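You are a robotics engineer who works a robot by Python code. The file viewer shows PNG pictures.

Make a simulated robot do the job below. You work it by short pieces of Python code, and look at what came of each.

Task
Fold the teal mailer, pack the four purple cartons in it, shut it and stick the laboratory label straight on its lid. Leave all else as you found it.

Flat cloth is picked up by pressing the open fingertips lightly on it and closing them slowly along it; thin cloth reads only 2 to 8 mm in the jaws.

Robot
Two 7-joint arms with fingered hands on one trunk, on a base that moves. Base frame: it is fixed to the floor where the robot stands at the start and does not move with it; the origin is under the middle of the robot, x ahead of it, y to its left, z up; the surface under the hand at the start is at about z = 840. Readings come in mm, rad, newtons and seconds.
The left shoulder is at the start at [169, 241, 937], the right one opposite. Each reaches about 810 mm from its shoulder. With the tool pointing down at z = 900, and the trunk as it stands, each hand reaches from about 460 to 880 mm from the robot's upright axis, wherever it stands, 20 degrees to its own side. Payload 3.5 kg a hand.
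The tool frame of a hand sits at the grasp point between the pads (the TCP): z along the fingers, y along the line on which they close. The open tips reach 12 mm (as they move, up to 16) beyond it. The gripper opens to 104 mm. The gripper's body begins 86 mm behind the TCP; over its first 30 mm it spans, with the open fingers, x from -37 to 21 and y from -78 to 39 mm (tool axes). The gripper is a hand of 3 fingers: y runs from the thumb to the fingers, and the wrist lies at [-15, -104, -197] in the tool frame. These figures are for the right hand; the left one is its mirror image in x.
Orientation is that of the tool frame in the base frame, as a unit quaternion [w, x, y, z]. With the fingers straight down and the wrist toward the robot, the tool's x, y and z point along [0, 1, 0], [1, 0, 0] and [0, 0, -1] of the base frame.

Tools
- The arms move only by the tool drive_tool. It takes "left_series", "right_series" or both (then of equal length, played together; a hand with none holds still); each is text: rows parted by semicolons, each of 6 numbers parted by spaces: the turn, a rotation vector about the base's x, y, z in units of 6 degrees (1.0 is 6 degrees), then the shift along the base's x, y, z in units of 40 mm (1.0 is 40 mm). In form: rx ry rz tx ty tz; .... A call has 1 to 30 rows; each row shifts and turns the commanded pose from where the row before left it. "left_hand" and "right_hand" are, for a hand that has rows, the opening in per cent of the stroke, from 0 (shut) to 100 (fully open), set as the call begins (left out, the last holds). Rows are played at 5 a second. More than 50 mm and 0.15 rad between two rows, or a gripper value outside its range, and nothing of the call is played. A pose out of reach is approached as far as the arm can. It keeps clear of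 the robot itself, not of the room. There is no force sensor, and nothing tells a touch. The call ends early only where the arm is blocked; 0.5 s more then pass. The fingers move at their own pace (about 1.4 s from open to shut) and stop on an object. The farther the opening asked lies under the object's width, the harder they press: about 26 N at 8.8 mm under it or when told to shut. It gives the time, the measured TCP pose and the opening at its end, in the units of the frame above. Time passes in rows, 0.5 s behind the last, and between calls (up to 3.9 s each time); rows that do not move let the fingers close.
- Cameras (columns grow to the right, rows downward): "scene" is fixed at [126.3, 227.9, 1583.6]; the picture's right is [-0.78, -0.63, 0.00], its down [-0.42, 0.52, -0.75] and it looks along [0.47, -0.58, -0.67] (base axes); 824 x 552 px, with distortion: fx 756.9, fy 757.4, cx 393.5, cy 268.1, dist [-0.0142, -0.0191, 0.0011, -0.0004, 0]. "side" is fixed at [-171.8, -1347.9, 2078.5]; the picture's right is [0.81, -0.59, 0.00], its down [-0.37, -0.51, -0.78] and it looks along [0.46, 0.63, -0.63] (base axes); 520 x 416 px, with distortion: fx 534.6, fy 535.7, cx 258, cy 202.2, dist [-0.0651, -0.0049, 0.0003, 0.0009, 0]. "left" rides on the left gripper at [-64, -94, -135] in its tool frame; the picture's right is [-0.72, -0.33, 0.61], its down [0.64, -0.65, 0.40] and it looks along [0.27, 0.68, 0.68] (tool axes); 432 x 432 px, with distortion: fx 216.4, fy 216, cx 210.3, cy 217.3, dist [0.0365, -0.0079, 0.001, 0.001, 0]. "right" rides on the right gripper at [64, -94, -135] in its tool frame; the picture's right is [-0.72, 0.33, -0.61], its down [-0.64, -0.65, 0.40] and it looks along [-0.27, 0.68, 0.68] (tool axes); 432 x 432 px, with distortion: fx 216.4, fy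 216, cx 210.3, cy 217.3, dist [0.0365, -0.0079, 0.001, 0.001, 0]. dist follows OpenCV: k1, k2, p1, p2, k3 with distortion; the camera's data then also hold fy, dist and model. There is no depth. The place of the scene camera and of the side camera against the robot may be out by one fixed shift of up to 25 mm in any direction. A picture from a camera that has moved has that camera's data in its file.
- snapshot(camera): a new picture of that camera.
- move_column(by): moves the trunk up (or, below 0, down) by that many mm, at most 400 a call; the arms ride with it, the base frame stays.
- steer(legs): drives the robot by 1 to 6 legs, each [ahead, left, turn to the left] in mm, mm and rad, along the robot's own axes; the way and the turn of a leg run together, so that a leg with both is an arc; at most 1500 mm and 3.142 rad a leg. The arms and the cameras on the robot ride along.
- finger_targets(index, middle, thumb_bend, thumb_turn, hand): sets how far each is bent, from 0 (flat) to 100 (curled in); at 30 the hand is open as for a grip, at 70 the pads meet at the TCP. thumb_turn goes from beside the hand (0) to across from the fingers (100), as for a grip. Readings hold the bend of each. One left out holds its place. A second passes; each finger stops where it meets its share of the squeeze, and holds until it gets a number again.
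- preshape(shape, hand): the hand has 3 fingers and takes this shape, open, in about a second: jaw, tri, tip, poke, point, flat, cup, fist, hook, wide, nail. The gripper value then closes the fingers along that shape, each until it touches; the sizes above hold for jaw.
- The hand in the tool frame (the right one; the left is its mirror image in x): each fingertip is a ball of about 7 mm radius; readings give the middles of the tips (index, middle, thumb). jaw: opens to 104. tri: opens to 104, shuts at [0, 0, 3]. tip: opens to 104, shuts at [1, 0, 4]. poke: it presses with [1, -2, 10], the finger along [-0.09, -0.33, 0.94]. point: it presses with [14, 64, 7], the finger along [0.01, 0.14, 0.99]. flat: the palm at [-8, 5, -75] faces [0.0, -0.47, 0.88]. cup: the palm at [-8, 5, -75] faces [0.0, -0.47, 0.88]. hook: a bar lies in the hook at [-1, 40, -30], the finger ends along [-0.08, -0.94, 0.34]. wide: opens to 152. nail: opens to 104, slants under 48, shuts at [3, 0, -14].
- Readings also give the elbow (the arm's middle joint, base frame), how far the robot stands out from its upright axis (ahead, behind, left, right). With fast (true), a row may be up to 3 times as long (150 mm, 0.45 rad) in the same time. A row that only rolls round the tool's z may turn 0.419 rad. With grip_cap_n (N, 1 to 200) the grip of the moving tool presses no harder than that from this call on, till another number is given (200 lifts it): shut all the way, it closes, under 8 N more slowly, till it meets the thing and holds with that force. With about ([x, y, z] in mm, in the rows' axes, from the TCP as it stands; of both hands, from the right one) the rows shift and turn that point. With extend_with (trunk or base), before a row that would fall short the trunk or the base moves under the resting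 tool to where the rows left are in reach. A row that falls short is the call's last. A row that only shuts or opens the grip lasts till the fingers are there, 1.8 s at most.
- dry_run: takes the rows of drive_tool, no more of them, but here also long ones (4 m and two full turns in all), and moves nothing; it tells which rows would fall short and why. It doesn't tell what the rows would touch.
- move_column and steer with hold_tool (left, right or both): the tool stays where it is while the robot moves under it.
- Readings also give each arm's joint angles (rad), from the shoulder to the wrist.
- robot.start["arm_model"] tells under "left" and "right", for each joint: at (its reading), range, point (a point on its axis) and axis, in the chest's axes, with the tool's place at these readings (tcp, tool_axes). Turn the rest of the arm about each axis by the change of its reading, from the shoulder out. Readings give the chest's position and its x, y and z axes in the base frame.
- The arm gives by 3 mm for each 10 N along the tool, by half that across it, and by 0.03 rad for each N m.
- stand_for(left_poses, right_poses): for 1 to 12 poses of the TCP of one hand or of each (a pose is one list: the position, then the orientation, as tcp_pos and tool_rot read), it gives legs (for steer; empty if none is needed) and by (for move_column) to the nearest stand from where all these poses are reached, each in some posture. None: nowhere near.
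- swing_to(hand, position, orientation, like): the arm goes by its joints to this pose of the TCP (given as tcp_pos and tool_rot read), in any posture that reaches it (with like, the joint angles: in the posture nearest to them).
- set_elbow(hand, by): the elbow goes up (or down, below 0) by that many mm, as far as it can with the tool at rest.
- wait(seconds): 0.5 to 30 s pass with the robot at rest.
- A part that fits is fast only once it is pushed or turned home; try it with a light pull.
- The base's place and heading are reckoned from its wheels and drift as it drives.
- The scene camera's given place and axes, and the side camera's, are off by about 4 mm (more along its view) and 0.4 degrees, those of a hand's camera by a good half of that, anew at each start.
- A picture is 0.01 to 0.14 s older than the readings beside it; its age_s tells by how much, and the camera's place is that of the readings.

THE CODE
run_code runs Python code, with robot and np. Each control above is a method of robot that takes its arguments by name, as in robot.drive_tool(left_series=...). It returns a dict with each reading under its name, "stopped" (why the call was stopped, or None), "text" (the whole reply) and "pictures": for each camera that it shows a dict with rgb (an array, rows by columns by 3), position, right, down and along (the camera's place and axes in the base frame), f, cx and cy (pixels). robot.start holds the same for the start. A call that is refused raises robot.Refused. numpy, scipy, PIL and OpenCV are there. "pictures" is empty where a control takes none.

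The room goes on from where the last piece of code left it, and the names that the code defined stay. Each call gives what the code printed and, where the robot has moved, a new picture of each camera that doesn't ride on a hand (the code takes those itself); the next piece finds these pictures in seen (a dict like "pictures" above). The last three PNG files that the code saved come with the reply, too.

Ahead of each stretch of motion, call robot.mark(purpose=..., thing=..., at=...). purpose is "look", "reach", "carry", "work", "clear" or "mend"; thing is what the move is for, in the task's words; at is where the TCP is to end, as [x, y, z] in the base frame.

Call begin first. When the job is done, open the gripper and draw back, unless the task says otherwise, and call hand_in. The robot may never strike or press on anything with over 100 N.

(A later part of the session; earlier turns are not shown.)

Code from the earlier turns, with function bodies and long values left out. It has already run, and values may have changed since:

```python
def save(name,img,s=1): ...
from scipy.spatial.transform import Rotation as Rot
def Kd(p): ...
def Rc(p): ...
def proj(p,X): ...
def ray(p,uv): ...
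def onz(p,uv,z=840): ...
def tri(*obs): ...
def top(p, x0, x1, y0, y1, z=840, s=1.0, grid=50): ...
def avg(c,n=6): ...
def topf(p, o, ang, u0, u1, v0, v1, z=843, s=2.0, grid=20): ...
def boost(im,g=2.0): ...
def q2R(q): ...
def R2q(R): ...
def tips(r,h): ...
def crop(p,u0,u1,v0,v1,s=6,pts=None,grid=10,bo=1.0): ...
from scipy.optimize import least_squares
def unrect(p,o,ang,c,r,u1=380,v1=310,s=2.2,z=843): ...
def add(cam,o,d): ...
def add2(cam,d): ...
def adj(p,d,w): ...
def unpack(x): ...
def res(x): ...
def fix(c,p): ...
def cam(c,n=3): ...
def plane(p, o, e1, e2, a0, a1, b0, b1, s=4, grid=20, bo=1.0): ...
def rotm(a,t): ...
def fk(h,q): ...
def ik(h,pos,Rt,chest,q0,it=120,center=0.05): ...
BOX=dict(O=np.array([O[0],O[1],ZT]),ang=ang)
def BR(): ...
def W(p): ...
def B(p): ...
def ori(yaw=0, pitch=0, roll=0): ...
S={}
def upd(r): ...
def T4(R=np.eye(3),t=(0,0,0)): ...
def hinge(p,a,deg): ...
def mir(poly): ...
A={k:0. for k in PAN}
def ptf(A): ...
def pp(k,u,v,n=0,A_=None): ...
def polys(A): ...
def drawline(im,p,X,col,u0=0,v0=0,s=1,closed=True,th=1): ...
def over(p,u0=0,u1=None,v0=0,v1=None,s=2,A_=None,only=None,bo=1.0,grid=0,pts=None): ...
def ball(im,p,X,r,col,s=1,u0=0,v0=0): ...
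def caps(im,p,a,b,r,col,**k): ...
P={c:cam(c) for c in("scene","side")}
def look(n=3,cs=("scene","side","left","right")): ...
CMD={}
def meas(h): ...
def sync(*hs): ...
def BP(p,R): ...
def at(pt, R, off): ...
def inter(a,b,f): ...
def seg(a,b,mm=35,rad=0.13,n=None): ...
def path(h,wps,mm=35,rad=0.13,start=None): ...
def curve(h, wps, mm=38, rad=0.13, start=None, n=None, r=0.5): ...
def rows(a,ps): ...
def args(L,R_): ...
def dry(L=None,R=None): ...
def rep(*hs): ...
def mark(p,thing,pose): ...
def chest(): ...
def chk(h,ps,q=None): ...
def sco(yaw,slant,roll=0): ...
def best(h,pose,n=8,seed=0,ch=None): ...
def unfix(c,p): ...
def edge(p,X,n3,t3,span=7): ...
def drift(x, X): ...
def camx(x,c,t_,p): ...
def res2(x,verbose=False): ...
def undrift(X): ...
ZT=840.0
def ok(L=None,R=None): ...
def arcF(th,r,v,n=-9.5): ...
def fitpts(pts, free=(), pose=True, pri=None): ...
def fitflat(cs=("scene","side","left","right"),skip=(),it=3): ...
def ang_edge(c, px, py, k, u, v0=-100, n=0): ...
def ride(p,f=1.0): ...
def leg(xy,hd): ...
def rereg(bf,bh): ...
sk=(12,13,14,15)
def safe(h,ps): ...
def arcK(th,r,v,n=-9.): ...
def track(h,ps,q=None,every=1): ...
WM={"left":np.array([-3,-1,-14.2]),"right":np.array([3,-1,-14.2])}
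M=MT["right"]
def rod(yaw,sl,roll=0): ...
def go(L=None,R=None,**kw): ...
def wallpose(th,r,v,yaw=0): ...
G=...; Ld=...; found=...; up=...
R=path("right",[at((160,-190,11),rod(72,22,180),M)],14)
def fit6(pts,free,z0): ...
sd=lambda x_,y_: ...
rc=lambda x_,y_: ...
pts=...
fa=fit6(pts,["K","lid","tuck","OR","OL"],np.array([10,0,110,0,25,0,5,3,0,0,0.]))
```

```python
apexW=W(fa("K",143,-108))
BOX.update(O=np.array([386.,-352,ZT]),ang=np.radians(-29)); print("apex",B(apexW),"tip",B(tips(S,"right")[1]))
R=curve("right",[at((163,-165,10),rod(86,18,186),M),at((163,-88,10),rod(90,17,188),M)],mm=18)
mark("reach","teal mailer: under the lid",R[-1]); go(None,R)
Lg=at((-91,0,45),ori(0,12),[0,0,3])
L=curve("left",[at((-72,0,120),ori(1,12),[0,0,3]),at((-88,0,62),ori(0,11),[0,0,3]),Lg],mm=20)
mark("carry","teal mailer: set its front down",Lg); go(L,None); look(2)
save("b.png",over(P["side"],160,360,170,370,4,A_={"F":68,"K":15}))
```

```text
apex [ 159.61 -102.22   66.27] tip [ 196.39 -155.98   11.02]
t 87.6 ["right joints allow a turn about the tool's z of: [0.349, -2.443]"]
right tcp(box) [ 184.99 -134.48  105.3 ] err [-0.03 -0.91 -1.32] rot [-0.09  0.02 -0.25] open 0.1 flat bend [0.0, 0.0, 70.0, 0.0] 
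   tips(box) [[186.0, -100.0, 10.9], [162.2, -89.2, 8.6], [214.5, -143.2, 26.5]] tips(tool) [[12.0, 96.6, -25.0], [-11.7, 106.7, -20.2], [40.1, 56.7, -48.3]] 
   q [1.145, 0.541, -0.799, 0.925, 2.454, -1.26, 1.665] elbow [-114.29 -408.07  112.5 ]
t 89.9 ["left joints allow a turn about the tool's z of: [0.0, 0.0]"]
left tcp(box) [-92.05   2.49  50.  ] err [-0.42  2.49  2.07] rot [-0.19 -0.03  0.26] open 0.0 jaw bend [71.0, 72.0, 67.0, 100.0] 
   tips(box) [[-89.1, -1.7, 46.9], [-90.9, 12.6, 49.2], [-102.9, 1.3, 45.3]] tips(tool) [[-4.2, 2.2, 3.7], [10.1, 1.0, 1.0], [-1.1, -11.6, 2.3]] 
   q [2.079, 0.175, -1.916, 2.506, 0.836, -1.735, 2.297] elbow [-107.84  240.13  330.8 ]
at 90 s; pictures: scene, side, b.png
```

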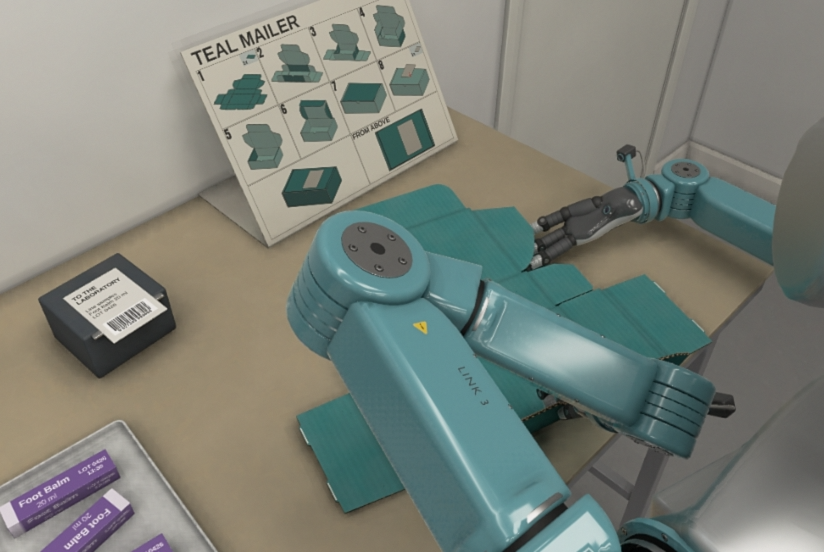

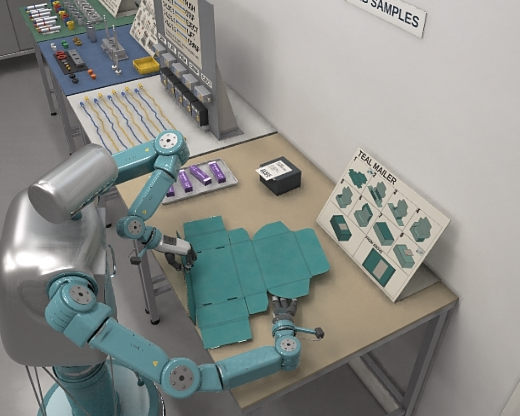

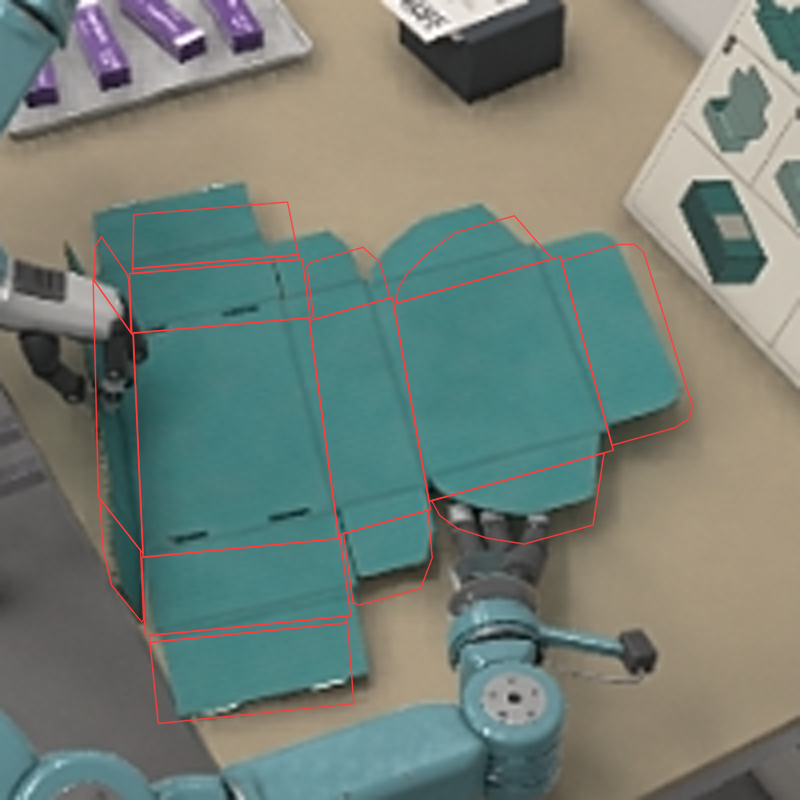

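```python
pts=[("side","base",38.5,-111,*sd(290,514)),("side","base",-38.5,-111,*sd(189,537)),("side","base",38.5,111,*sd(240,311)),("side","DR",256,-168,*sd(595,494)),("side","lid",284,-106,*sd(603,430)),("side","IR",67,-264,*sd(367,675)),("side","IR",-67,-264,*sd(178,718)),("side","IL",-67,264,*sd(94,212)),("side","IL",67,264,*sd(245,183)),("side","DL",256,168,*sd(481,204)),
("scene","IR",67,-264,645,275.5),("scene","IR",-67,-264,711,342),("scene","IL",-67,264,344,511),("scene","IL",67,264,297,416),("scene","DR",256,-168,516,207),("scene","KR",126,-182,575,265)]
fa=fit6(pts,["K","lid","DR","OR","OL"],np.array([0,10,10,7,-5,0,5,0,5,0,0.]))
for k,u,v in(("K",143,-108),("DR",180,-154),("KR",138,-158),("IR",-67,-264),("base",0,0),("base",72,-117),("base",72,117),("base",-72,0)): print(k,u,v,fa(k,u,v),W(fa(k,u,v)))
print(onz(P["scene"],(560,492),840),onz(P["scene"],(745,293),840))
```

```text
[-11.2   5.5   9.1   5.   -3.8   0.2   2.3   2.9   2.5  -1.2   0.3] 1.9300440575557332
K 143 -108 [140.13 -89.55  21.98] [ 465.14 -498.26  861.98]
DR 180 -154 [ 180.26 -132.16   29.67] [ 479.59 -554.98  869.67]
KR 138 -158 [ 139.58 -139.79   21.27] [ 440.31 -541.93  861.27]
IR -67 -264 [ -54.41 -263.28    1.76] [ 210.77 -555.89  841.76]
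base 0 0 [-11.29   5.51  10.12] [ 378.8  -341.7   850.12]
base 72 -117 [  70.59 -104.71   14.45] [ 396.97 -477.81  854.45]
base 72 117 [ 49.96 128.38  15.32] [ 491.93 -263.94  855.32]
base -72 0 [-82.85  -0.8    5.35] [ 313.15 -312.53  845.35]
[ 259.28 -239.53  840.  ] [ 210.38 -676.29  840.  ]
at 90 s; pictures: none, as the robot has not moved
```

```python
R=path("right",[at((165,-84,32),rod(90,9,182),M)+(8,),at((163,-106,34),rod(90,9,182),M)+(6,)])
mark("work","teal mailer: bring the side corner over the edge",R[-1]); go(None,R); look(3,("scene","side"))
save("b.png",crop(P["side"],160,360,170,370,4,grid=0))
```

```text
t 92.2 ["right joints allow a turn about the tool's z of: [0.175, -2.443]"]
right tcp(box) [ 177.53 -163.31  124.6 ] err [ 0.9   0.98 -0.59] rot [-0.26 -0.07  0.05] open 96.3 flat bend [1.0, 0.0, 70.0, 0.0] 
   tips(box) [[186.9, -117.8, 36.7], [163.1, -105.7, 33.0], [214.8, -160.2, 50.5]] tips(tool) [[12.1, 95.2, -26.0], [-11.7, 106.7, -20.2], [39.7, 55.7, -47.0]] 
   q [1.108, 0.508, -0.653, 0.833, 2.48, -1.414, 1.529] elbow [-118.22 -400.99  105.6 ]
at 92 s; pictures: scene, side, b.png
```

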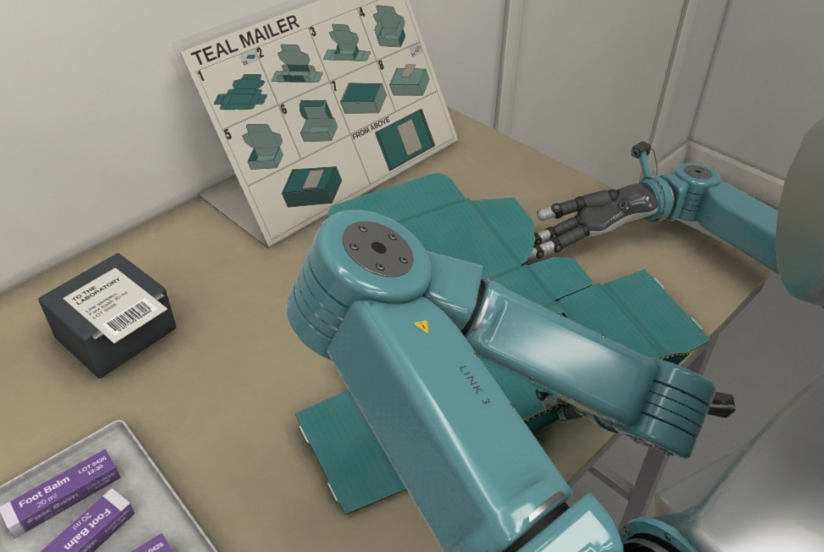

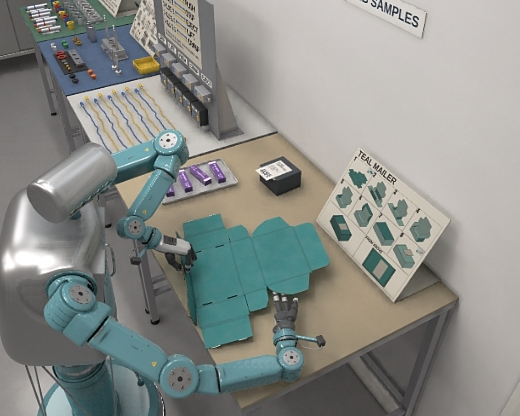

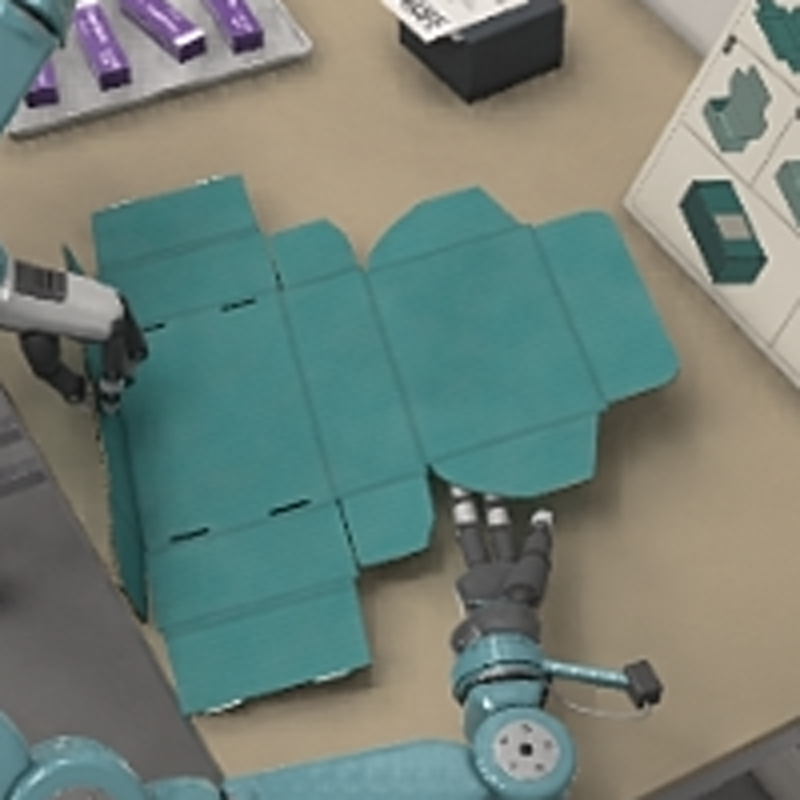

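```python
Lc=CMD["left"]; L=path("left",[(Lc[0]+BR()@[-3,-30,0],Lc[1])],7)
R=path("right",[at((166,-96,34),rod(93,9,182),M)],4)
mark("carry","teal mailer: side corner over the edge",L[-1]); go(L,R); look(3,("scene","side"))
save("b.png",crop(P["side"],160,360,170,370,4,grid=0))
```

```text
left hand would fall short: row 1, 2, 3, 4, 5 (row 1: the arm would meet the robot's body; short by 5.0 mm and 0.0 rad; the last pose is in reach with the trunk moved by 100.0 mm; with extend_with the robot looks for a place from which the rows are in reach)
Traceback (most recent call last):
  File "code56", line 4, in <module>
    mark("carry","teal mailer: side corner over the edge",L[-1]); go(L,R); look(3,("scene","side"))
                                                                  ~~^^^^^
  File "code45", line 5, in go
    if not ok(L,R): raise Exception("dry run short")
                    ^^^^^^^^^^^^^^^^^^^^^^^^^^^^^^^^
Exception: dry run short
at 92 s; pictures: scene, side
```

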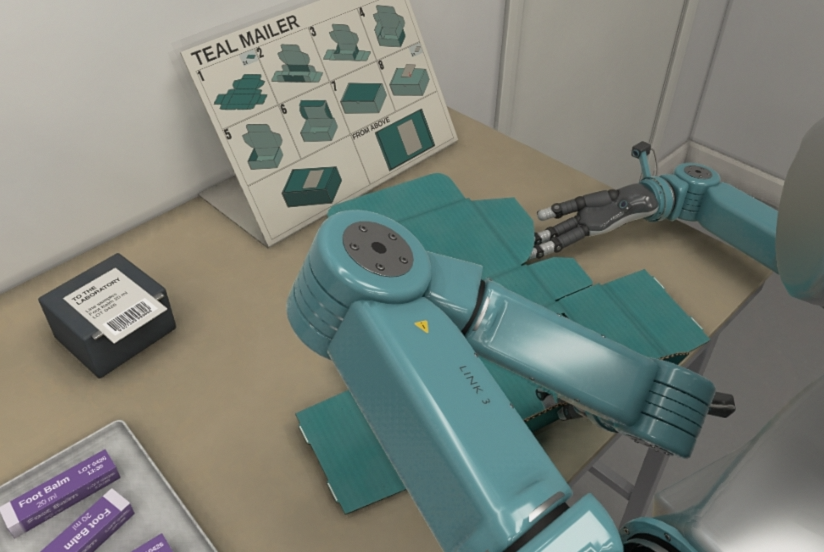

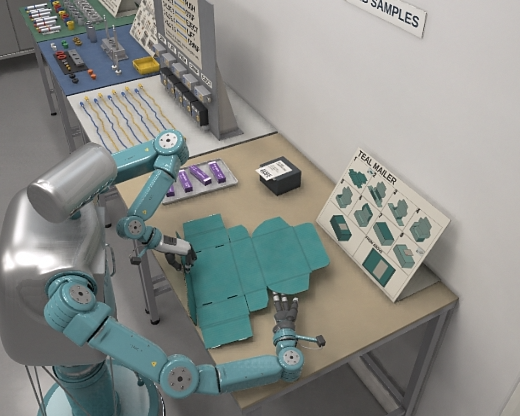

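```python
for pt,yw,dv in((6,-3,-22),(3,-3,-22),(0,-3,-22),(3,0,-28),(0,0,-28)):
    L=path("left",[at((-91,dv,45),ori(yw,pt),[0,0,3])],6)
    if "short" not in robot.dry_run(**args(L,R))["text"]:
        print(pt,yw,dv); go(L,R); break
look(3,("scene","side"))
save("b.png",crop(P["side"],160,360,170,370,4,grid=0))
```

```text
6 -3 -22
t 93.6 ["left joints allow a turn about the tool's z of: [1.396, -1.047]", "right joints allow a turn about the tool's z of: [0.0, -2.269]"]
left tcp(box) [-90.75 -19.66  49.  ] err [0.57 2.32 1.02] rot [ 0.08 -0.22  0.11] open 0.0 jaw bend [70.0, 72.0, 67.0, 100.0] 
   tips(box) [[-88.3, -25.1, 44.8], [-90.3, -8.8, 48.4], [-101.7, -20.1, 44.0]] tips(tool) [[-5.3, 2.2, 4.5], [10.9, -0.2, 0.6], [-1.0, -11.4, 3.8]] 
   q [2.073, 0.176, -1.864, 2.414, 0.929, -1.613, 2.166] elbow [-104.53  242.42  335.3 ]
right tcp(box) [ 180.98 -153.85  126.6 ] err [-1.69 -0.36  1.41] rot [-0.13 -0.15 -0.19] open 96.3 flat bend [1.0, 1.0, 70.0, 0.0] 
   tips(box) [[188.3, -107.8, 38.8], [165.0, -96.1, 41.0], [218.1, -148.8, 52.6]] tips(tool) [[12.1, 95.2, -26.0], [-10.7, 102.7, -15.7], [39.7, 55.7, -47.0]] 
   q [1.19, 0.433, -0.67, 0.663, 2.459, -1.518, 1.494] elbow [ -96.51 -378.89  116.  ]
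at 94 s; pictures: scene, side, b.png
```

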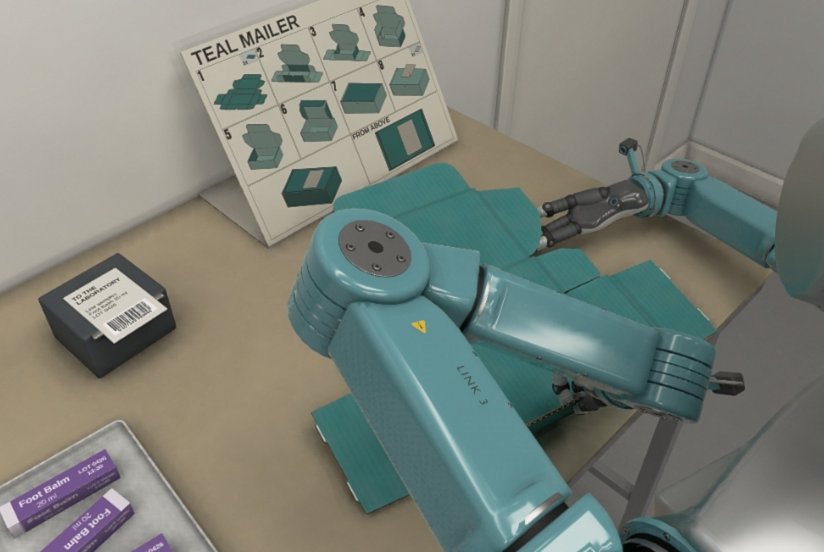

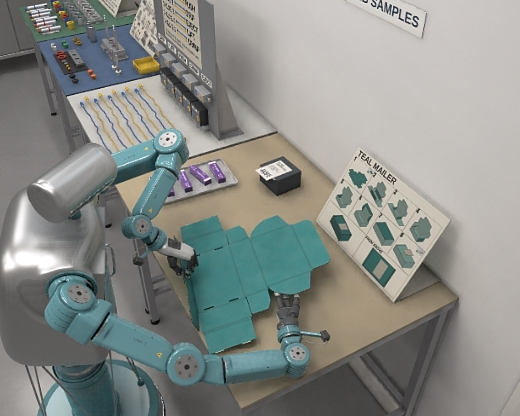

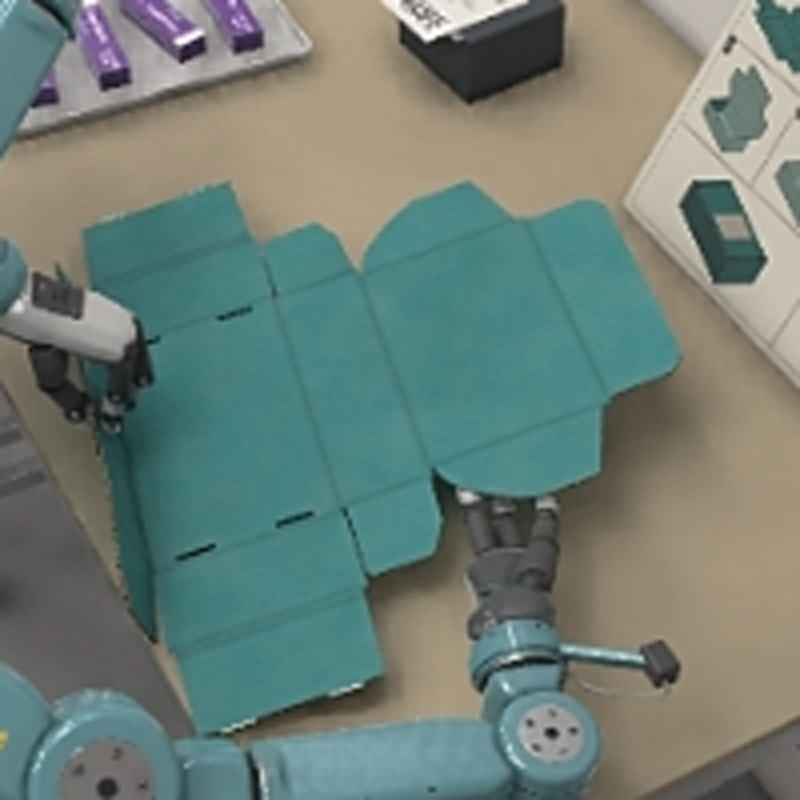

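```python
pts=[("side","base",38.5,-111,*sd(294,518)),("side","base",-38.5,-111,*sd(196,552)),("side","base",38.5,111,*sd(234,315)),("side","DR",256,-168,*sd(601,472)),("side","lid",284,-106,*sd(607,403)),("side","IR",67,-264,*sd(384,674)),("side","IL",-67,264,*sd(83,229)),("side","IL",67,264,*sd(230,182)),("side","DL",256,168,*sd(470,181)),
("scene","IR",67,-264,652,260.5),("scene","IR",-67,-264,717,330),("scene","IL",-67,264,366,513),("scene","IL",67,264,311.5,411.5),("scene","DR",256,-168,519,187),("scene","KR",126,-182,583,249)]
fa=fit6(pts,["K","lid","DR","OR","OL"],np.array([-10,-5,15,9,-8,0,5,0,5,0,0.]))
h0=W(fa("base",-72,0)); d=W(fa("base",72,0))-h0; an=np.arctan2(d[1],d[0])
info=[(k,u,v,W(fa(k,u,v))) for k,u,v in(("K",143,-108),("DR",180,-154),("KR",138,-158),("IR",-67,-264),("base",72,-117),("base",72,117),("base",-72,0),("IL",-67,264))]
BOX.update(O=np.array([h0[0]+72*np.cos(an),h0[1]+72*np.sin(an),ZT]),ang=an); print(BOX,np.degrees(an))
for k,u,v,X_ in info: print(k,u,v,B(X_),X_)
rep()
```

```text
[-11.6 -11.2  16.7   7.5 -10.6   0.1   3.   -1.3   2.7  -0.5   0.8] 2.111442462190439
{'O': array([ 371.42, -356.54,  840.  ]), 'ang': np.float64(-0.375346654258839)} -21.50577914338758
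K 143 -108 [ 138.55 -108.     47.63] [ 460.73 -507.82  887.63]
DR 180 -154 [ 174.22 -153.95   57.73] [ 477.07 -563.64  897.73]
KR 138 -158 [ 133.71 -158.     46.4 ] [ 437.89 -552.56  886.4 ]
IR -67 -264 [ -66.81 -263.99    3.93] [ 212.48 -577.66  843.93]
base 72 -117 [  69.56 -117.     30.86] [ 393.25 -490.89  870.86]
base 72 117 [ 69.52 117.    31.1 ] [ 478.99 -273.17  871.1 ]
base -72 0 [-72.    -0.     4.48] [ 304.43 -330.14  844.48]
IL -67 264 [-67.51 263.98   7.64] [405.39 -86.18 847.64]
left tcp(box) [-80.63   1.91  49.  ] err [0.86 2.23 1.02] rot [ 0.05 -0.23  0.11] open 0.0 jaw bend [70.0, 72.0, 67.0, 100.0] 
   tips(box) [[-79.0, -3.8, 44.8], [-78.8, 12.7, 48.4], [-91.6, 2.9, 44.0]] tips(tool) [[-5.3, 2.2, 4.5], [10.9, -0.2, 0.6], [-1.0, -11.4, 3.8]] 
   q [2.073, 0.176, -1.864, 2.414, 0.929, -1.613, 2.166] elbow [-60.12 263.55 335.3 ]
right tcp(box) [ 171.27 -166.57  126.6 ] err [-1.72 -0.14  1.41] rot [-0.14 -0.13 -0.19] open 96.3 flat bend [1.0, 1.0, 70.0, 0.0] 
   tips(box) [[184.5, -121.9, 38.8], [163.0, -107.3, 41.0], [208.8, -166.4, 52.6]] tips(tool) [[12.1, 95.2, -26.0], [-10.7, 102.7, -15.7], [39.7, 55.7, -47.0]] 
   q [1.19, 0.433, -0.67, 0.663, 2.459, -1.518, 1.494] elbow [-133.2 -353.5  116. ]
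at 94 s; pictures: none, as the robot has not moved
```

```python
R=path("right",[at((163,-74,27),rod(86,10,181),M)+(9,),at((163,-72,17),rod(86,13,183),M)+(6,)])
mark("reach","teal mailer: under the lid",R[-1]); go(None,R,quiet=True)
Lc=CMD["left"]
mark("clear","teal mailer: front wall",BP((-60,0,100),ori(0)))
go([Lc,Lc],None,lh=50,grip_cap_n=200,quiet=True)
L=curve("left",[BP((-72,0,92),ori(-10,5)),BP((-20,10,105),ori(-45,0,3)),BP((-12,45,75),ori(-88,0,10))],rad=.145)
go(L,None,lh=100)
upd(robot.preshape(shape="wide",hand="left")); look(2)
save("b.png",over(P["side"],160,360,170,370,4,A_={"F":68,"K":15},only=["base","IR","IL"]))
```

```text
t 100.1 ["left joints allow a turn about the tool's z of: [3.142, -2.618]"]
left tcp(box) [-11.4  46.6  73. ] err [ 0.6  1.6 -2. ] rot [-0.38  0.03 -0.06] open 97.5 jaw bend [30.0, 30.0, 34.0, 97.0] 
   tips(box) [[-14.9, -12.7, 69.4], [1.6, -12.2, 71.7], [-12.4, 105.4, 72.5]] tips(tool) [[-6.1, 59.1, 3.0], [10.5, 59.2, 3.6], [1.0, -58.8, 0.3]] 
   q [2.082, 0.717, -1.871, 2.108, 1.634, -0.7, -0.171] elbow [-111.33  414.8   321.6 ]
at 101 s; pictures: scene, side, b.png
```

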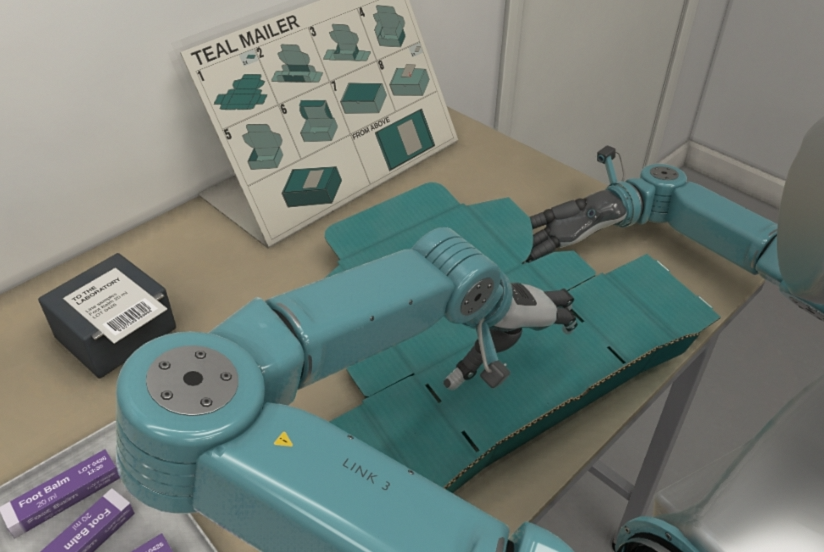

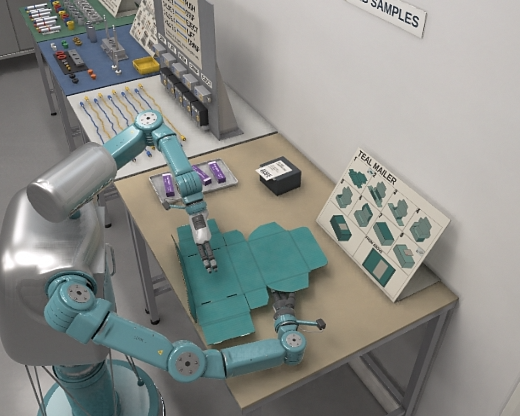

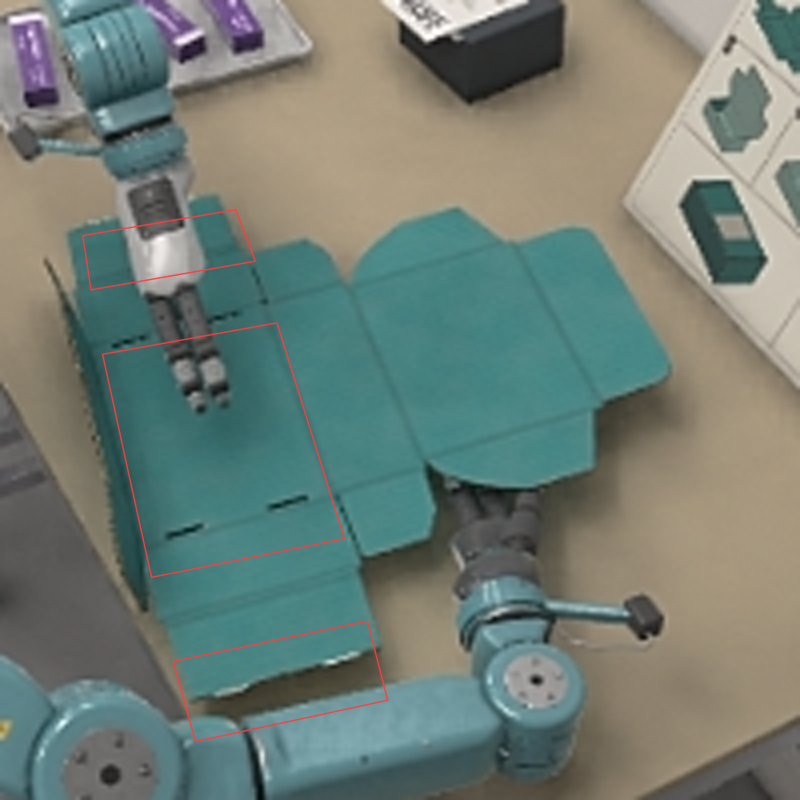

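```python
L=path("left",[at((-30,58,42),ori(-90,0,16),WM["left"])+(20,),at((-36,58,16),ori(-90,0,18),WM["left"])+(8,),at((-36,58,0.5),ori(-90,0,18),WM["left"])+(4,)])
mark("work","teal mailer: hold the base down",L[-1]); go(L,None); look(3)
skb=(0,1,2,3,4,5,6,12,13,14,15)
fitflat(skip=skb); rep(); A.update(K=20,lid=0)
save("a.png",over(P["scene"],290,740,150,500,2,only=["DR","KR","base","tuck","IR","F"],pts=tips(S,"right")))
```

```text
t 103.8 ["left joints allow a turn about the tool's z of: [3.84, -1.571]"]
left tcp(box) [-27.42  58.35  -5.4 ] err [1.34 1.35 6.68] rot [-0.76 -0.07 -0.21] open 151.8 wide bend [13.0, 16.0, 0.0, 100.0] 
   tips(box) [[-37.2, -25.3, 9.2], [-21.3, -24.4, 11.5], [-30.4, 142.8, 8.9]] tips(tool) [[-4.8, 83.9, -15.8], [11.0, 82.9, -13.0], [1.7, -84.2, -15.7]] 
   q [1.901, 0.766, -1.976, 2.25, 1.018, -0.614, 0.108] elbow [-114.34  429.52  272.1 ]
numpy/_core/fromnumeric.py:3860: RuntimeWarning: Mean of empty slice.
  return _methods._mean(a, axis=axis, dtype=dtype,
numpy/_core/_methods.py:144: RuntimeWarning: invalid value encountered in scalar divide
  ret = ret.dtype.type(ret / rcount)
box [ 312.25 -500.98] -21.26 0 nan
left tcp(box) [-24.39 214.53  -5.4 ] err [1.35 1.34 6.68] rot [-0.76 -0.07 -0.21] open 151.8 wide bend [13.0, 16.0, 0.0, 100.0] 
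   tips(box) [[-34.5, 130.9, 9.2], [-18.6, 131.8, 11.5], [-27.0, 299.0, 8.9]] tips(tool) [[-4.8, 83.9, -15.8], [11.0, 82.9, -13.0], [1.7, -84.2, -15.7]] 
   q [1.901, 0.766, -1.976, 2.25, 1.018, -0.614, 0.108] elbow [-109.72  586.08  272.1 ]
right tcp(box) [177.33  28.95 111.  ] err [ 0.7  -1.61 -0.79] rot [-0.1  -0.03 -0.03] open 96.3 flat bend [1.0, 0.0, 70.0, 0.0] 
   tips(box) [[188.2, 67.7, 20.1], [166.2, 80.8, 15.2], [213.1, 25.8, 35.4]] tips(tool) [[12.1, 95.2, -26.0], [-10.7, 106.9, -21.1], [39.7, 57.3, -46.3]] 
   q [1.169, 0.403, -0.703, 0.749, 2.395, -1.414, 1.541] elbow [-137.02 -187.67  109.3 ]
at 104 s; pictures: scene, side, a.png
```

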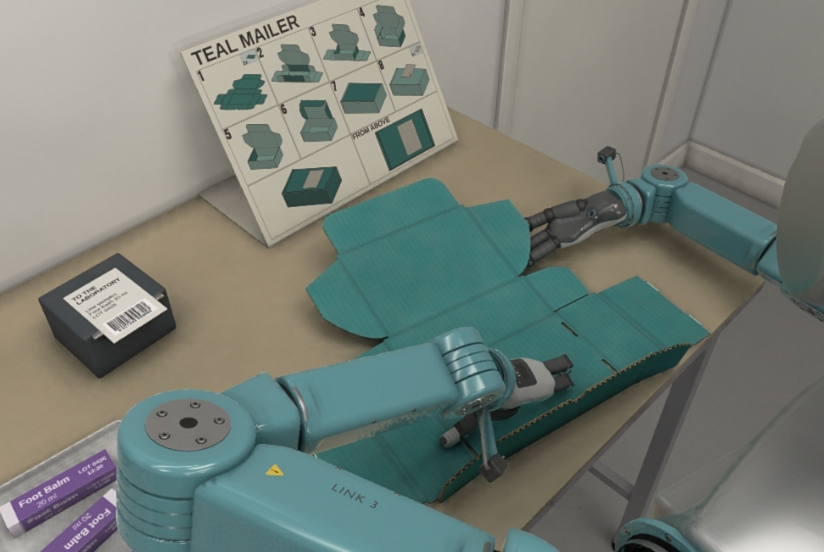

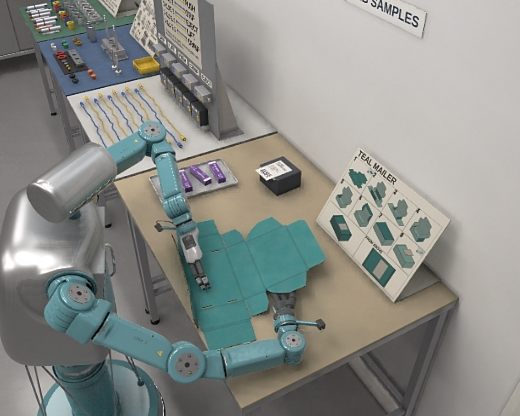

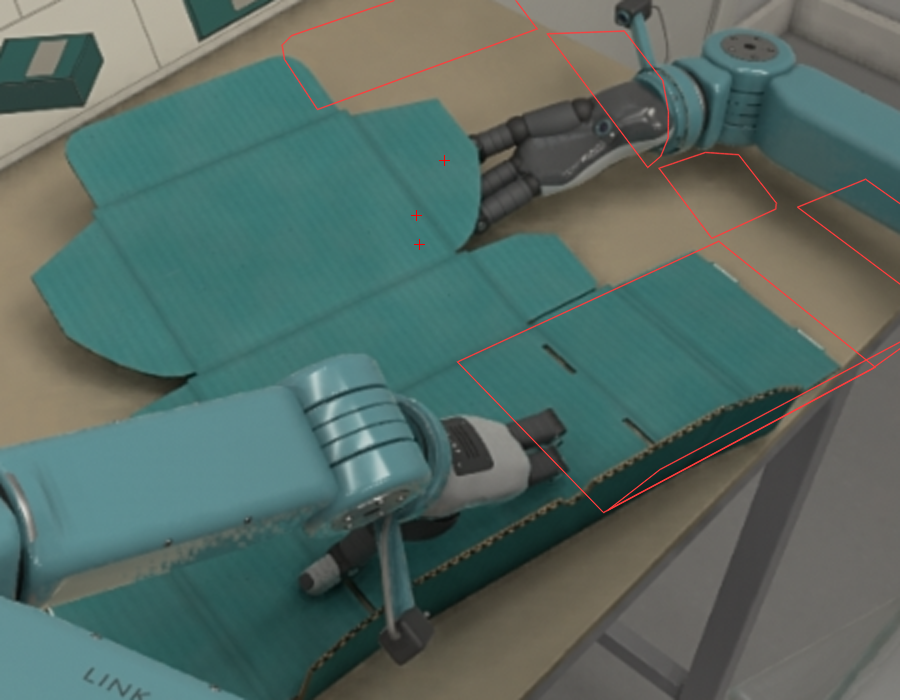

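```python
BOX.update(O=np.array([372,-348,ZT]),ang=np.radians(-21.5)); A.update(K=15,lid=0,DR=5,DL=0,F=70)
c2=lambda x_,y_:(290+x_/2-.25,150+y_/2-.25)
fitpts([("scene","base",38.5,-111,1,*c2(560,358)),("scene","IR",67,-264,1.5,*c2(697,253)),("scene","IR",-67,-264,1.5,*c2(840,372)),("scene","KR",126,-182,1,*c2(558,236)),("scene","DR",256,-168,1,*c2(441,99)),("scene","DL",256,168,1,*c2(33,277)),("scene","lid",284,106,1,*c2(93,210)),("scene","lid",284,-106,1,*c2(346,108)),("scene","K",143,108,1,*c2(194,375)),("side","base",38.5,-111,1,233,301.5),("side","IL",67,264,1,214,220)],free=("K","lid","DR"))
rep()
Kp=[at(arcK(th,r_,v),rod(y,s_,ro),M) for th,r_,v,y,s_,ro in[(22,97,-82,86,10,175),(34,96,-82,87,8,163),(47,95,-82,88,6,150),(60,93,-82,90,4,137),(73,90,-82,92,3,124),(86,86,-82,94,3,111),(99,80,-82,95,5,98),(111,74,-82,95,8,86),(122,68,-82,95,12,75),(131,64,-82,94,16,66),(138,62,-82,93,19,59)]]
track("right",Kp,every=2); print(ok(None,safe("right",Kp)))
```

```text
box [ 370.82 -342.06] -20.04 {'K': np.float64(12.0), 'lid': np.float64(4.5), 'DR': np.float64(14.7)} res [-0.6  0.9 -0.7 -0.4  1.6 -1.3 -0.9 -0.2 -0.5 -0.  -1.  -1.4  0.6 -0.   1.2  1.3  0.4  0.2 -1.1 -0.5 -0.1 -0.5]
left tcp(box) [-20.39  45.63  -5.4 ] err [1.38 1.31 6.68] rot [-0.76 -0.05 -0.21] open 151.8 wide bend [13.0, 16.0, 0.0, 100.0] 
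   tips(box) [[-32.3, -37.8, 9.2], [-16.4, -37.2, 11.5], [-21.2, 130.1, 8.9]] tips(tool) [[-4.8, 83.9, -15.8], [11.0, 82.9, -13.0], [1.7, -84.2, -15.7]] 
   q [1.901, 0.766, -1.976, 2.25, 1.018, -0.614, 0.108] elbow [-97.76 418.92 272.1 ]
right tcp(box) [ 177.33 -144.22  111.  ] err [ 0.67 -1.63 -0.79] rot [-0.1  -0.02 -0.03] open 96.3 flat bend [1.0, 0.0, 70.0, 0.0] 
   tips(box) [[189.1, -105.7, 20.1], [167.3, -92.2, 15.2], [213.0, -148.2, 35.4]] tips(tool) [[12.1, 95.2, -26.0], [-10.7, 106.9, -21.1], [39.7, 57.3, -46.3]] 
   q [1.169, 0.403, -0.703, 0.749, 2.395, -1.414, 1.541] elbow [-141.57 -354.08  109.3 ]
0 0 0.00 mg0.45 [ 1.16  0.31 -0.49  0.67  2.23 -1.56  1.43] el [-133. -331.  106.] wr [ 143. -354.   67.]
2 0 0.00 mg0.30 [ 1.09  0.29 -0.31  0.82  2.13 -1.71  1.13] el [-144. -331.   91.] wr [ 135. -357.   83.]
4 0 0.00 mg0.20 [ 1.04  0.34 -0.34  0.96  2.18 -1.81  0.74] el [-157. -343.   80.] wr [ 122. -357.   90.]
6 0 0.00 mg0.20 [ 0.98  0.45 -0.46  1.15  2.2  -1.8   0.32] el [-177. -371.   76.] wr [ 101. -355.  100.]
8 0 0.00 mg0.31 [ 0.97  0.59 -0.58  1.35  2.14 -1.7  -0.03] el [-195. -403.   84.] wr [  78. -350.  119.]
10 0 0.00 mg0.43 [ 0.98  0.7  -0.68  1.51  2.05 -1.58 -0.21] el [-207. -428.   98.] wr [  56. -341.  140.]
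True
at 104 s; pictures: scene, side
```

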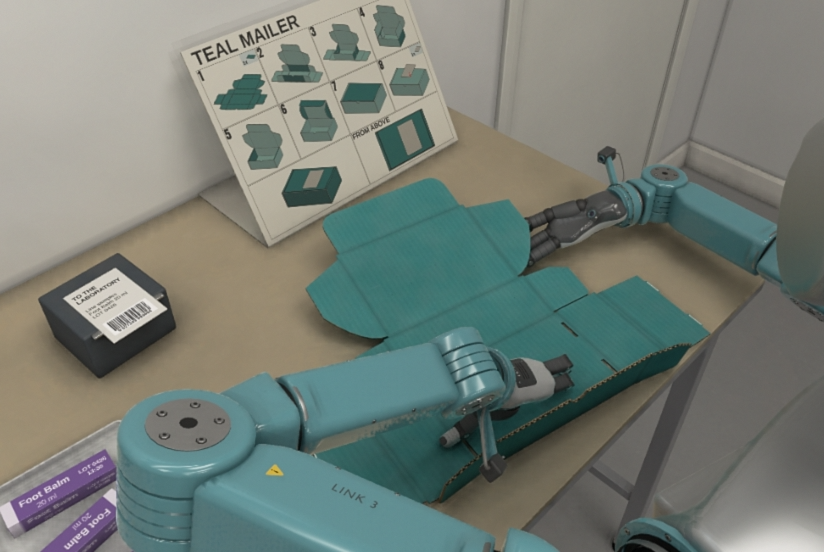

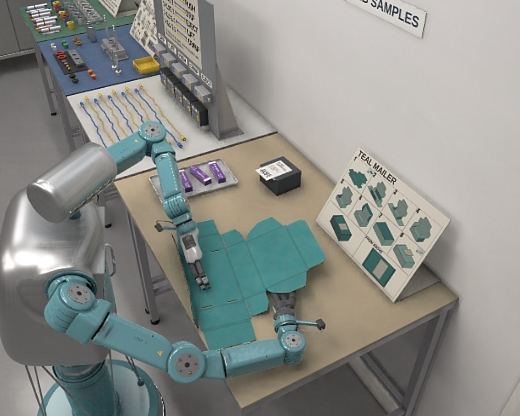

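```python
mark("work","teal mailer: back wall",Kp[-1]); go(None,Kp[:7]); look(2); rep("left"); A.update(K=90,lid=15,DR=10)
save("a.png",over(P["scene"],290,740,110,500,2,only=["DR","KR","base","tuck","IR","lid","K"],pts=tips(S,"right")))
```

```text
t 107.1 ["right joints allow a turn about the tool's z of: [1.571, -0.873]"]
right tcp(box) [  -3.43 -159.36  110.6 ] err [ 0.91 -1.1   0.98] rot [ 0.25 -0.41 -0.39] open 96.3 flat bend [1.0, 1.0, 70.0, 0.0] 
   tips(box) [[71.6, -94.2, 107.2], [69.3, -84.5, 83.3], [71.5, -134.3, 139.9]] tips(tool) [[12.1, 95.2, -26.0], [-10.9, 105.5, -19.9], [40.6, 57.3, -46.5]] 
   q [0.998, 0.487, -0.513, 1.154, 2.25, -1.772, 0.293] elbow [-179.67 -378.62   81.4 ]
left tcp(box) [-22.12  44.26  -5.9 ] err [-0.36 -0.06  6.18] rot [-1.02  0.02 -0.14] open 151.8 wide bend [14.0, 16.0, 0.0, 100.0] 
   tips(box) [[-34.4, -38.3, 8.2], [-18.0, -38.5, 11.3], [-25.1, 128.3, 8.4]] tips(tool) [[-5.6, 83.1, -15.1], [11.0, 82.9, -13.0], [-0.2, -83.7, -16.7]] 
   q [1.902, 0.766, -1.974, 2.25, 1.019, -0.609, 0.108] elbow [-97.76 418.92 272.1 ]
at 107 s; pictures: scene, side, a.png
```

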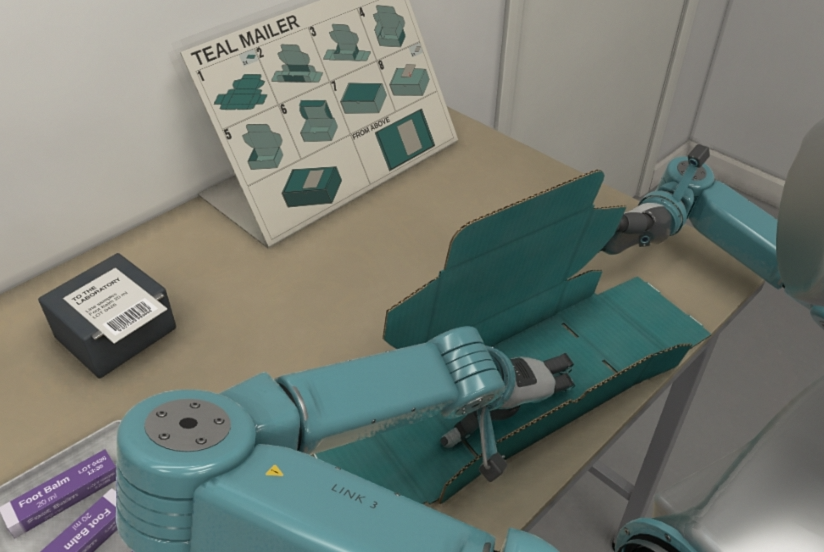

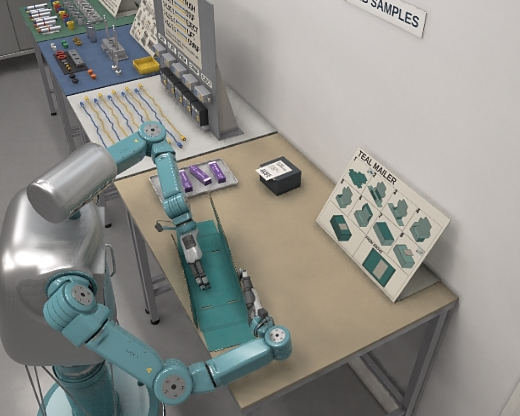

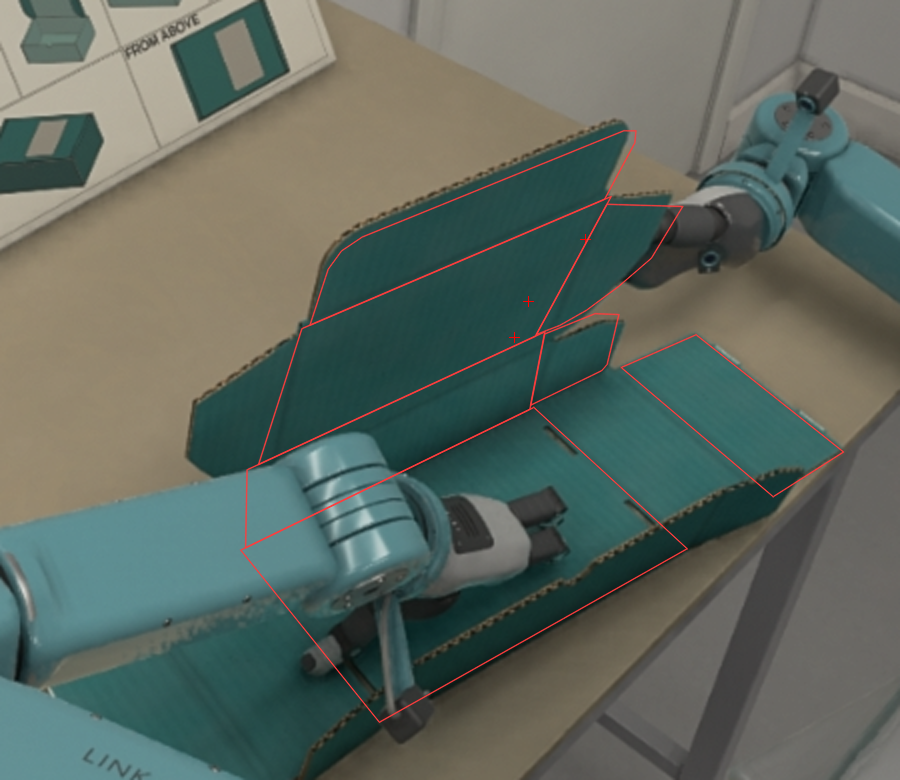

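```python
Lc=CMD["left"]; piv=(tips(S,"left")[0]+tips(S,"left")[2])/2; ax=BR()@np.array([0,-1.,0]); ax=tips(S,"left")[0]-tips(S,"left")[2]; ax[2]=0
def about(p,piv,ax,deg):
    Rr=rotm(ax,np.radians(deg)); return (piv+Rr@(p[0]-piv),Rr@p[1])
pv=piv-[0,0,6.2]
L=[about(Lc,pv,ax,d_) for d_ in(3,6,9,11)]
Kp=[at(arcK(th,r_,v)+[-2,0,0],rod(y,s_,ro),M) for th,r_,v,y,s_,ro in[(105,73,-82,96,7,96),(112,66,-82,96,9,92),(119,60,-82,96,12,88),(126,57,-82,96,15,84),(132,56,-82,95,17,81),(137,56,-82,95,19,78),(140,56,-82,95,20,76),(140,56,-82,95,20,76)]]
go(L,Kp); look(2); A.update(K=138,lid=-10,DR=0)
save("a.png",over(P["scene"],340,790,150,520,2,only=["DR","KR","base","tuck","IR","lid","K"],pts=tips(S,"right")))
```

```text
t 109.2 ["left joints allow a turn about the tool's z of: [4.363, -2.443]", "right joints allow a turn about the tool's z of: [2.618, -1.047]"]
left tcp(box) [-20.6   45.34  -3.6 ] err [-1.39  1.17  6.68] rot [-1.23 -0.05 -0.53] open 151.8 wide bend [14.0, 16.0, 0.0, 100.0] 
   tips(box) [[-35.7, -35.9, 8.5], [-20.2, -37.1, 15.4], [-25.9, 129.6, 8.6]] tips(tool) [[-5.9, 82.0, -14.6], [11.0, 82.9, -13.0], [-0.2, -83.7, -16.7]] 
   q [1.784, 0.803, -1.908, 2.363, 0.637, -0.738, 0.258] elbow [-101.85  426.05  243.4 ]
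right tcp(box) [ -42.52 -160.74   60.2 ] err [-0.31 -1.25  0.39] rot [ 1.12 -1.06 -0.24] open 96.3 flat bend [1.0, 0.0, 70.0, 0.0] 
   tips(box) [[25.4, -89.0, 71.7], [35.0, -82.4, 49.7], [13.4, -121.9, 109.7]] tips(tool) [[12.1, 95.2, -26.0], [-8.8, 108.2, -21.9], [40.6, 57.3, -46.5]] 
   q [0.946, 0.613, -0.557, 1.463, 2.037, -1.695, 0.07] elbow [-201.01 -412.05   85.8 ]
at 109 s; pictures: scene, side, a.png
```

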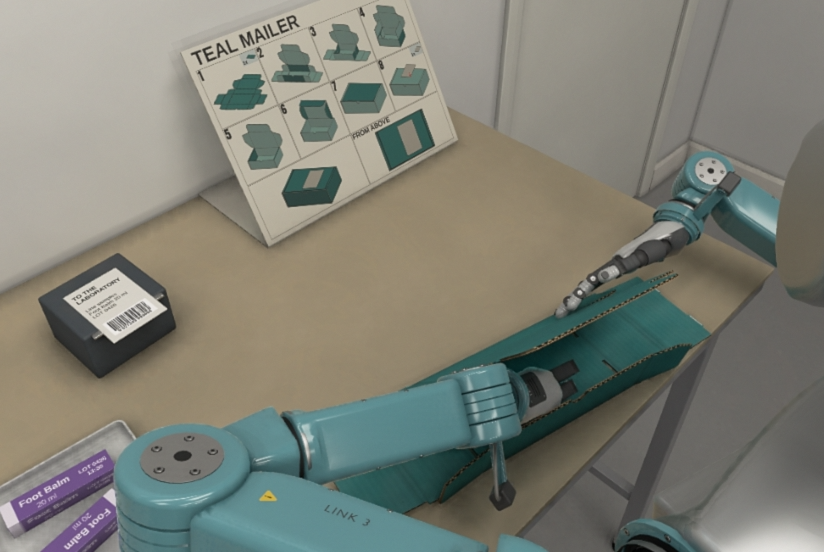

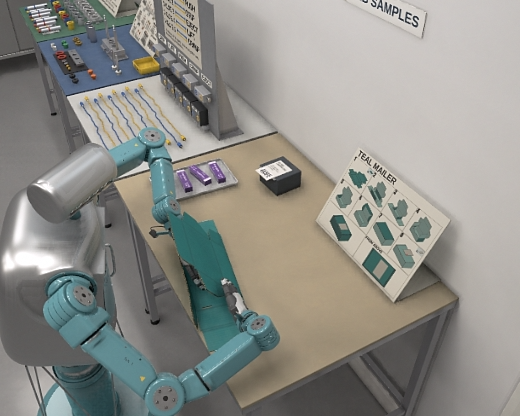

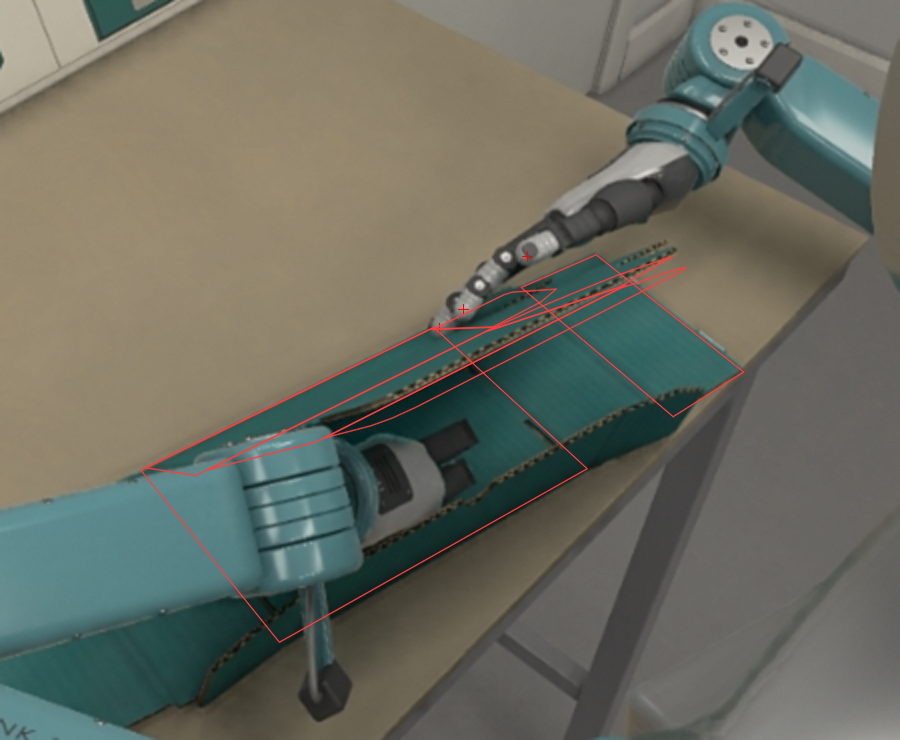

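```python
Kq=[at(arcK(th,56,-82)+[-2,0,0],rod(95,s_,ro),M) for th,s_,ro in[(144,21,75),(147,22,74)]]
go(None,Kq+[Kq[-1]]*10); tm=B(tips(S,"right")[1]); print("angle",np.degrees(np.arctan2(tm[2]-1,tm[0]-70))+8.6)
Kq=[at(arcK(th,r_,v)+[-2,0,0],rod(y,s_,ro),M) for th,r_,v,y,s_,ro in[(136,56,-82,96,20,77),(122,56,-84,97,18,82),(106,55,-88,98,17,88),(90,53,-96,99,16,95),(74,50,-112,100,16,102),(60,46,-138,100,16,105),(52,44,-160,100,16,105)]]
Lc=CMD["left"]; L=[Lc,Lc,Lc]+[about(Lc,pv,ax,-d_) for d_ in(4,9,14,18,21)]
mark("clear","teal mailer: back wall",Kq[-1]); go(L,Kq); look(3); A.update(K=66,lid=0,DR=5)
save("a.png",over(P["scene"],340,790,110,480,2,only=["DR","KR","base","tuck","IR","lid","K","FR"],pts=tips(S,"right")))
```

```text
t 112.1 ["right joints allow a turn about the tool's z of: [2.618, -1.047]"]
right tcp(box) [ -43.98 -160.53   58.  ] err [ 2.77 -0.61  3.21] rot [ 1.58 -1.88 -0.7 ] open 96.3 flat bend [1.0, 0.0, 70.0, 0.0] 
   tips(box) [[23.1, -88.3, 71.1], [32.4, -83.3, 47.2], [9.4, -120.3, 109.3]] tips(tool) [[12.1, 95.2, -26.0], [-10.7, 106.7, -20.4], [40.6, 57.3, -46.5]] 
   q [0.941, 0.628, -0.557, 1.504, 2.007, -1.679, 0.054] elbow [-203.62 -411.3    84.2 ]
angle 137.70699610573405
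right hand would fall short: row 7 (row 7: joint 6 at its end (1 is at the shoulder); short by 20.0 mm and 0.0 rad; the last pose is in reach with the trunk moved by -100.0 mm; with extend_with the robot looks for a place from which the rows are in reach)
Traceback (most recent call last):
  File "code64", line 6, in <module>
    mark("clear","teal mailer: back wall",Kq[-1]); go(L,Kq); look(3); A.update(K=66,lid=0,DR=5)
                                                   ~~^^^^^^
  File "code45", line 5, in go
    if not ok(L,R): raise Exception("dry run short")
                    ^^^^^^^^^^^^^^^^^^^^^^^^^^^^^^^^
Exception: dry run short
at 112 s; pictures: scene, side
```

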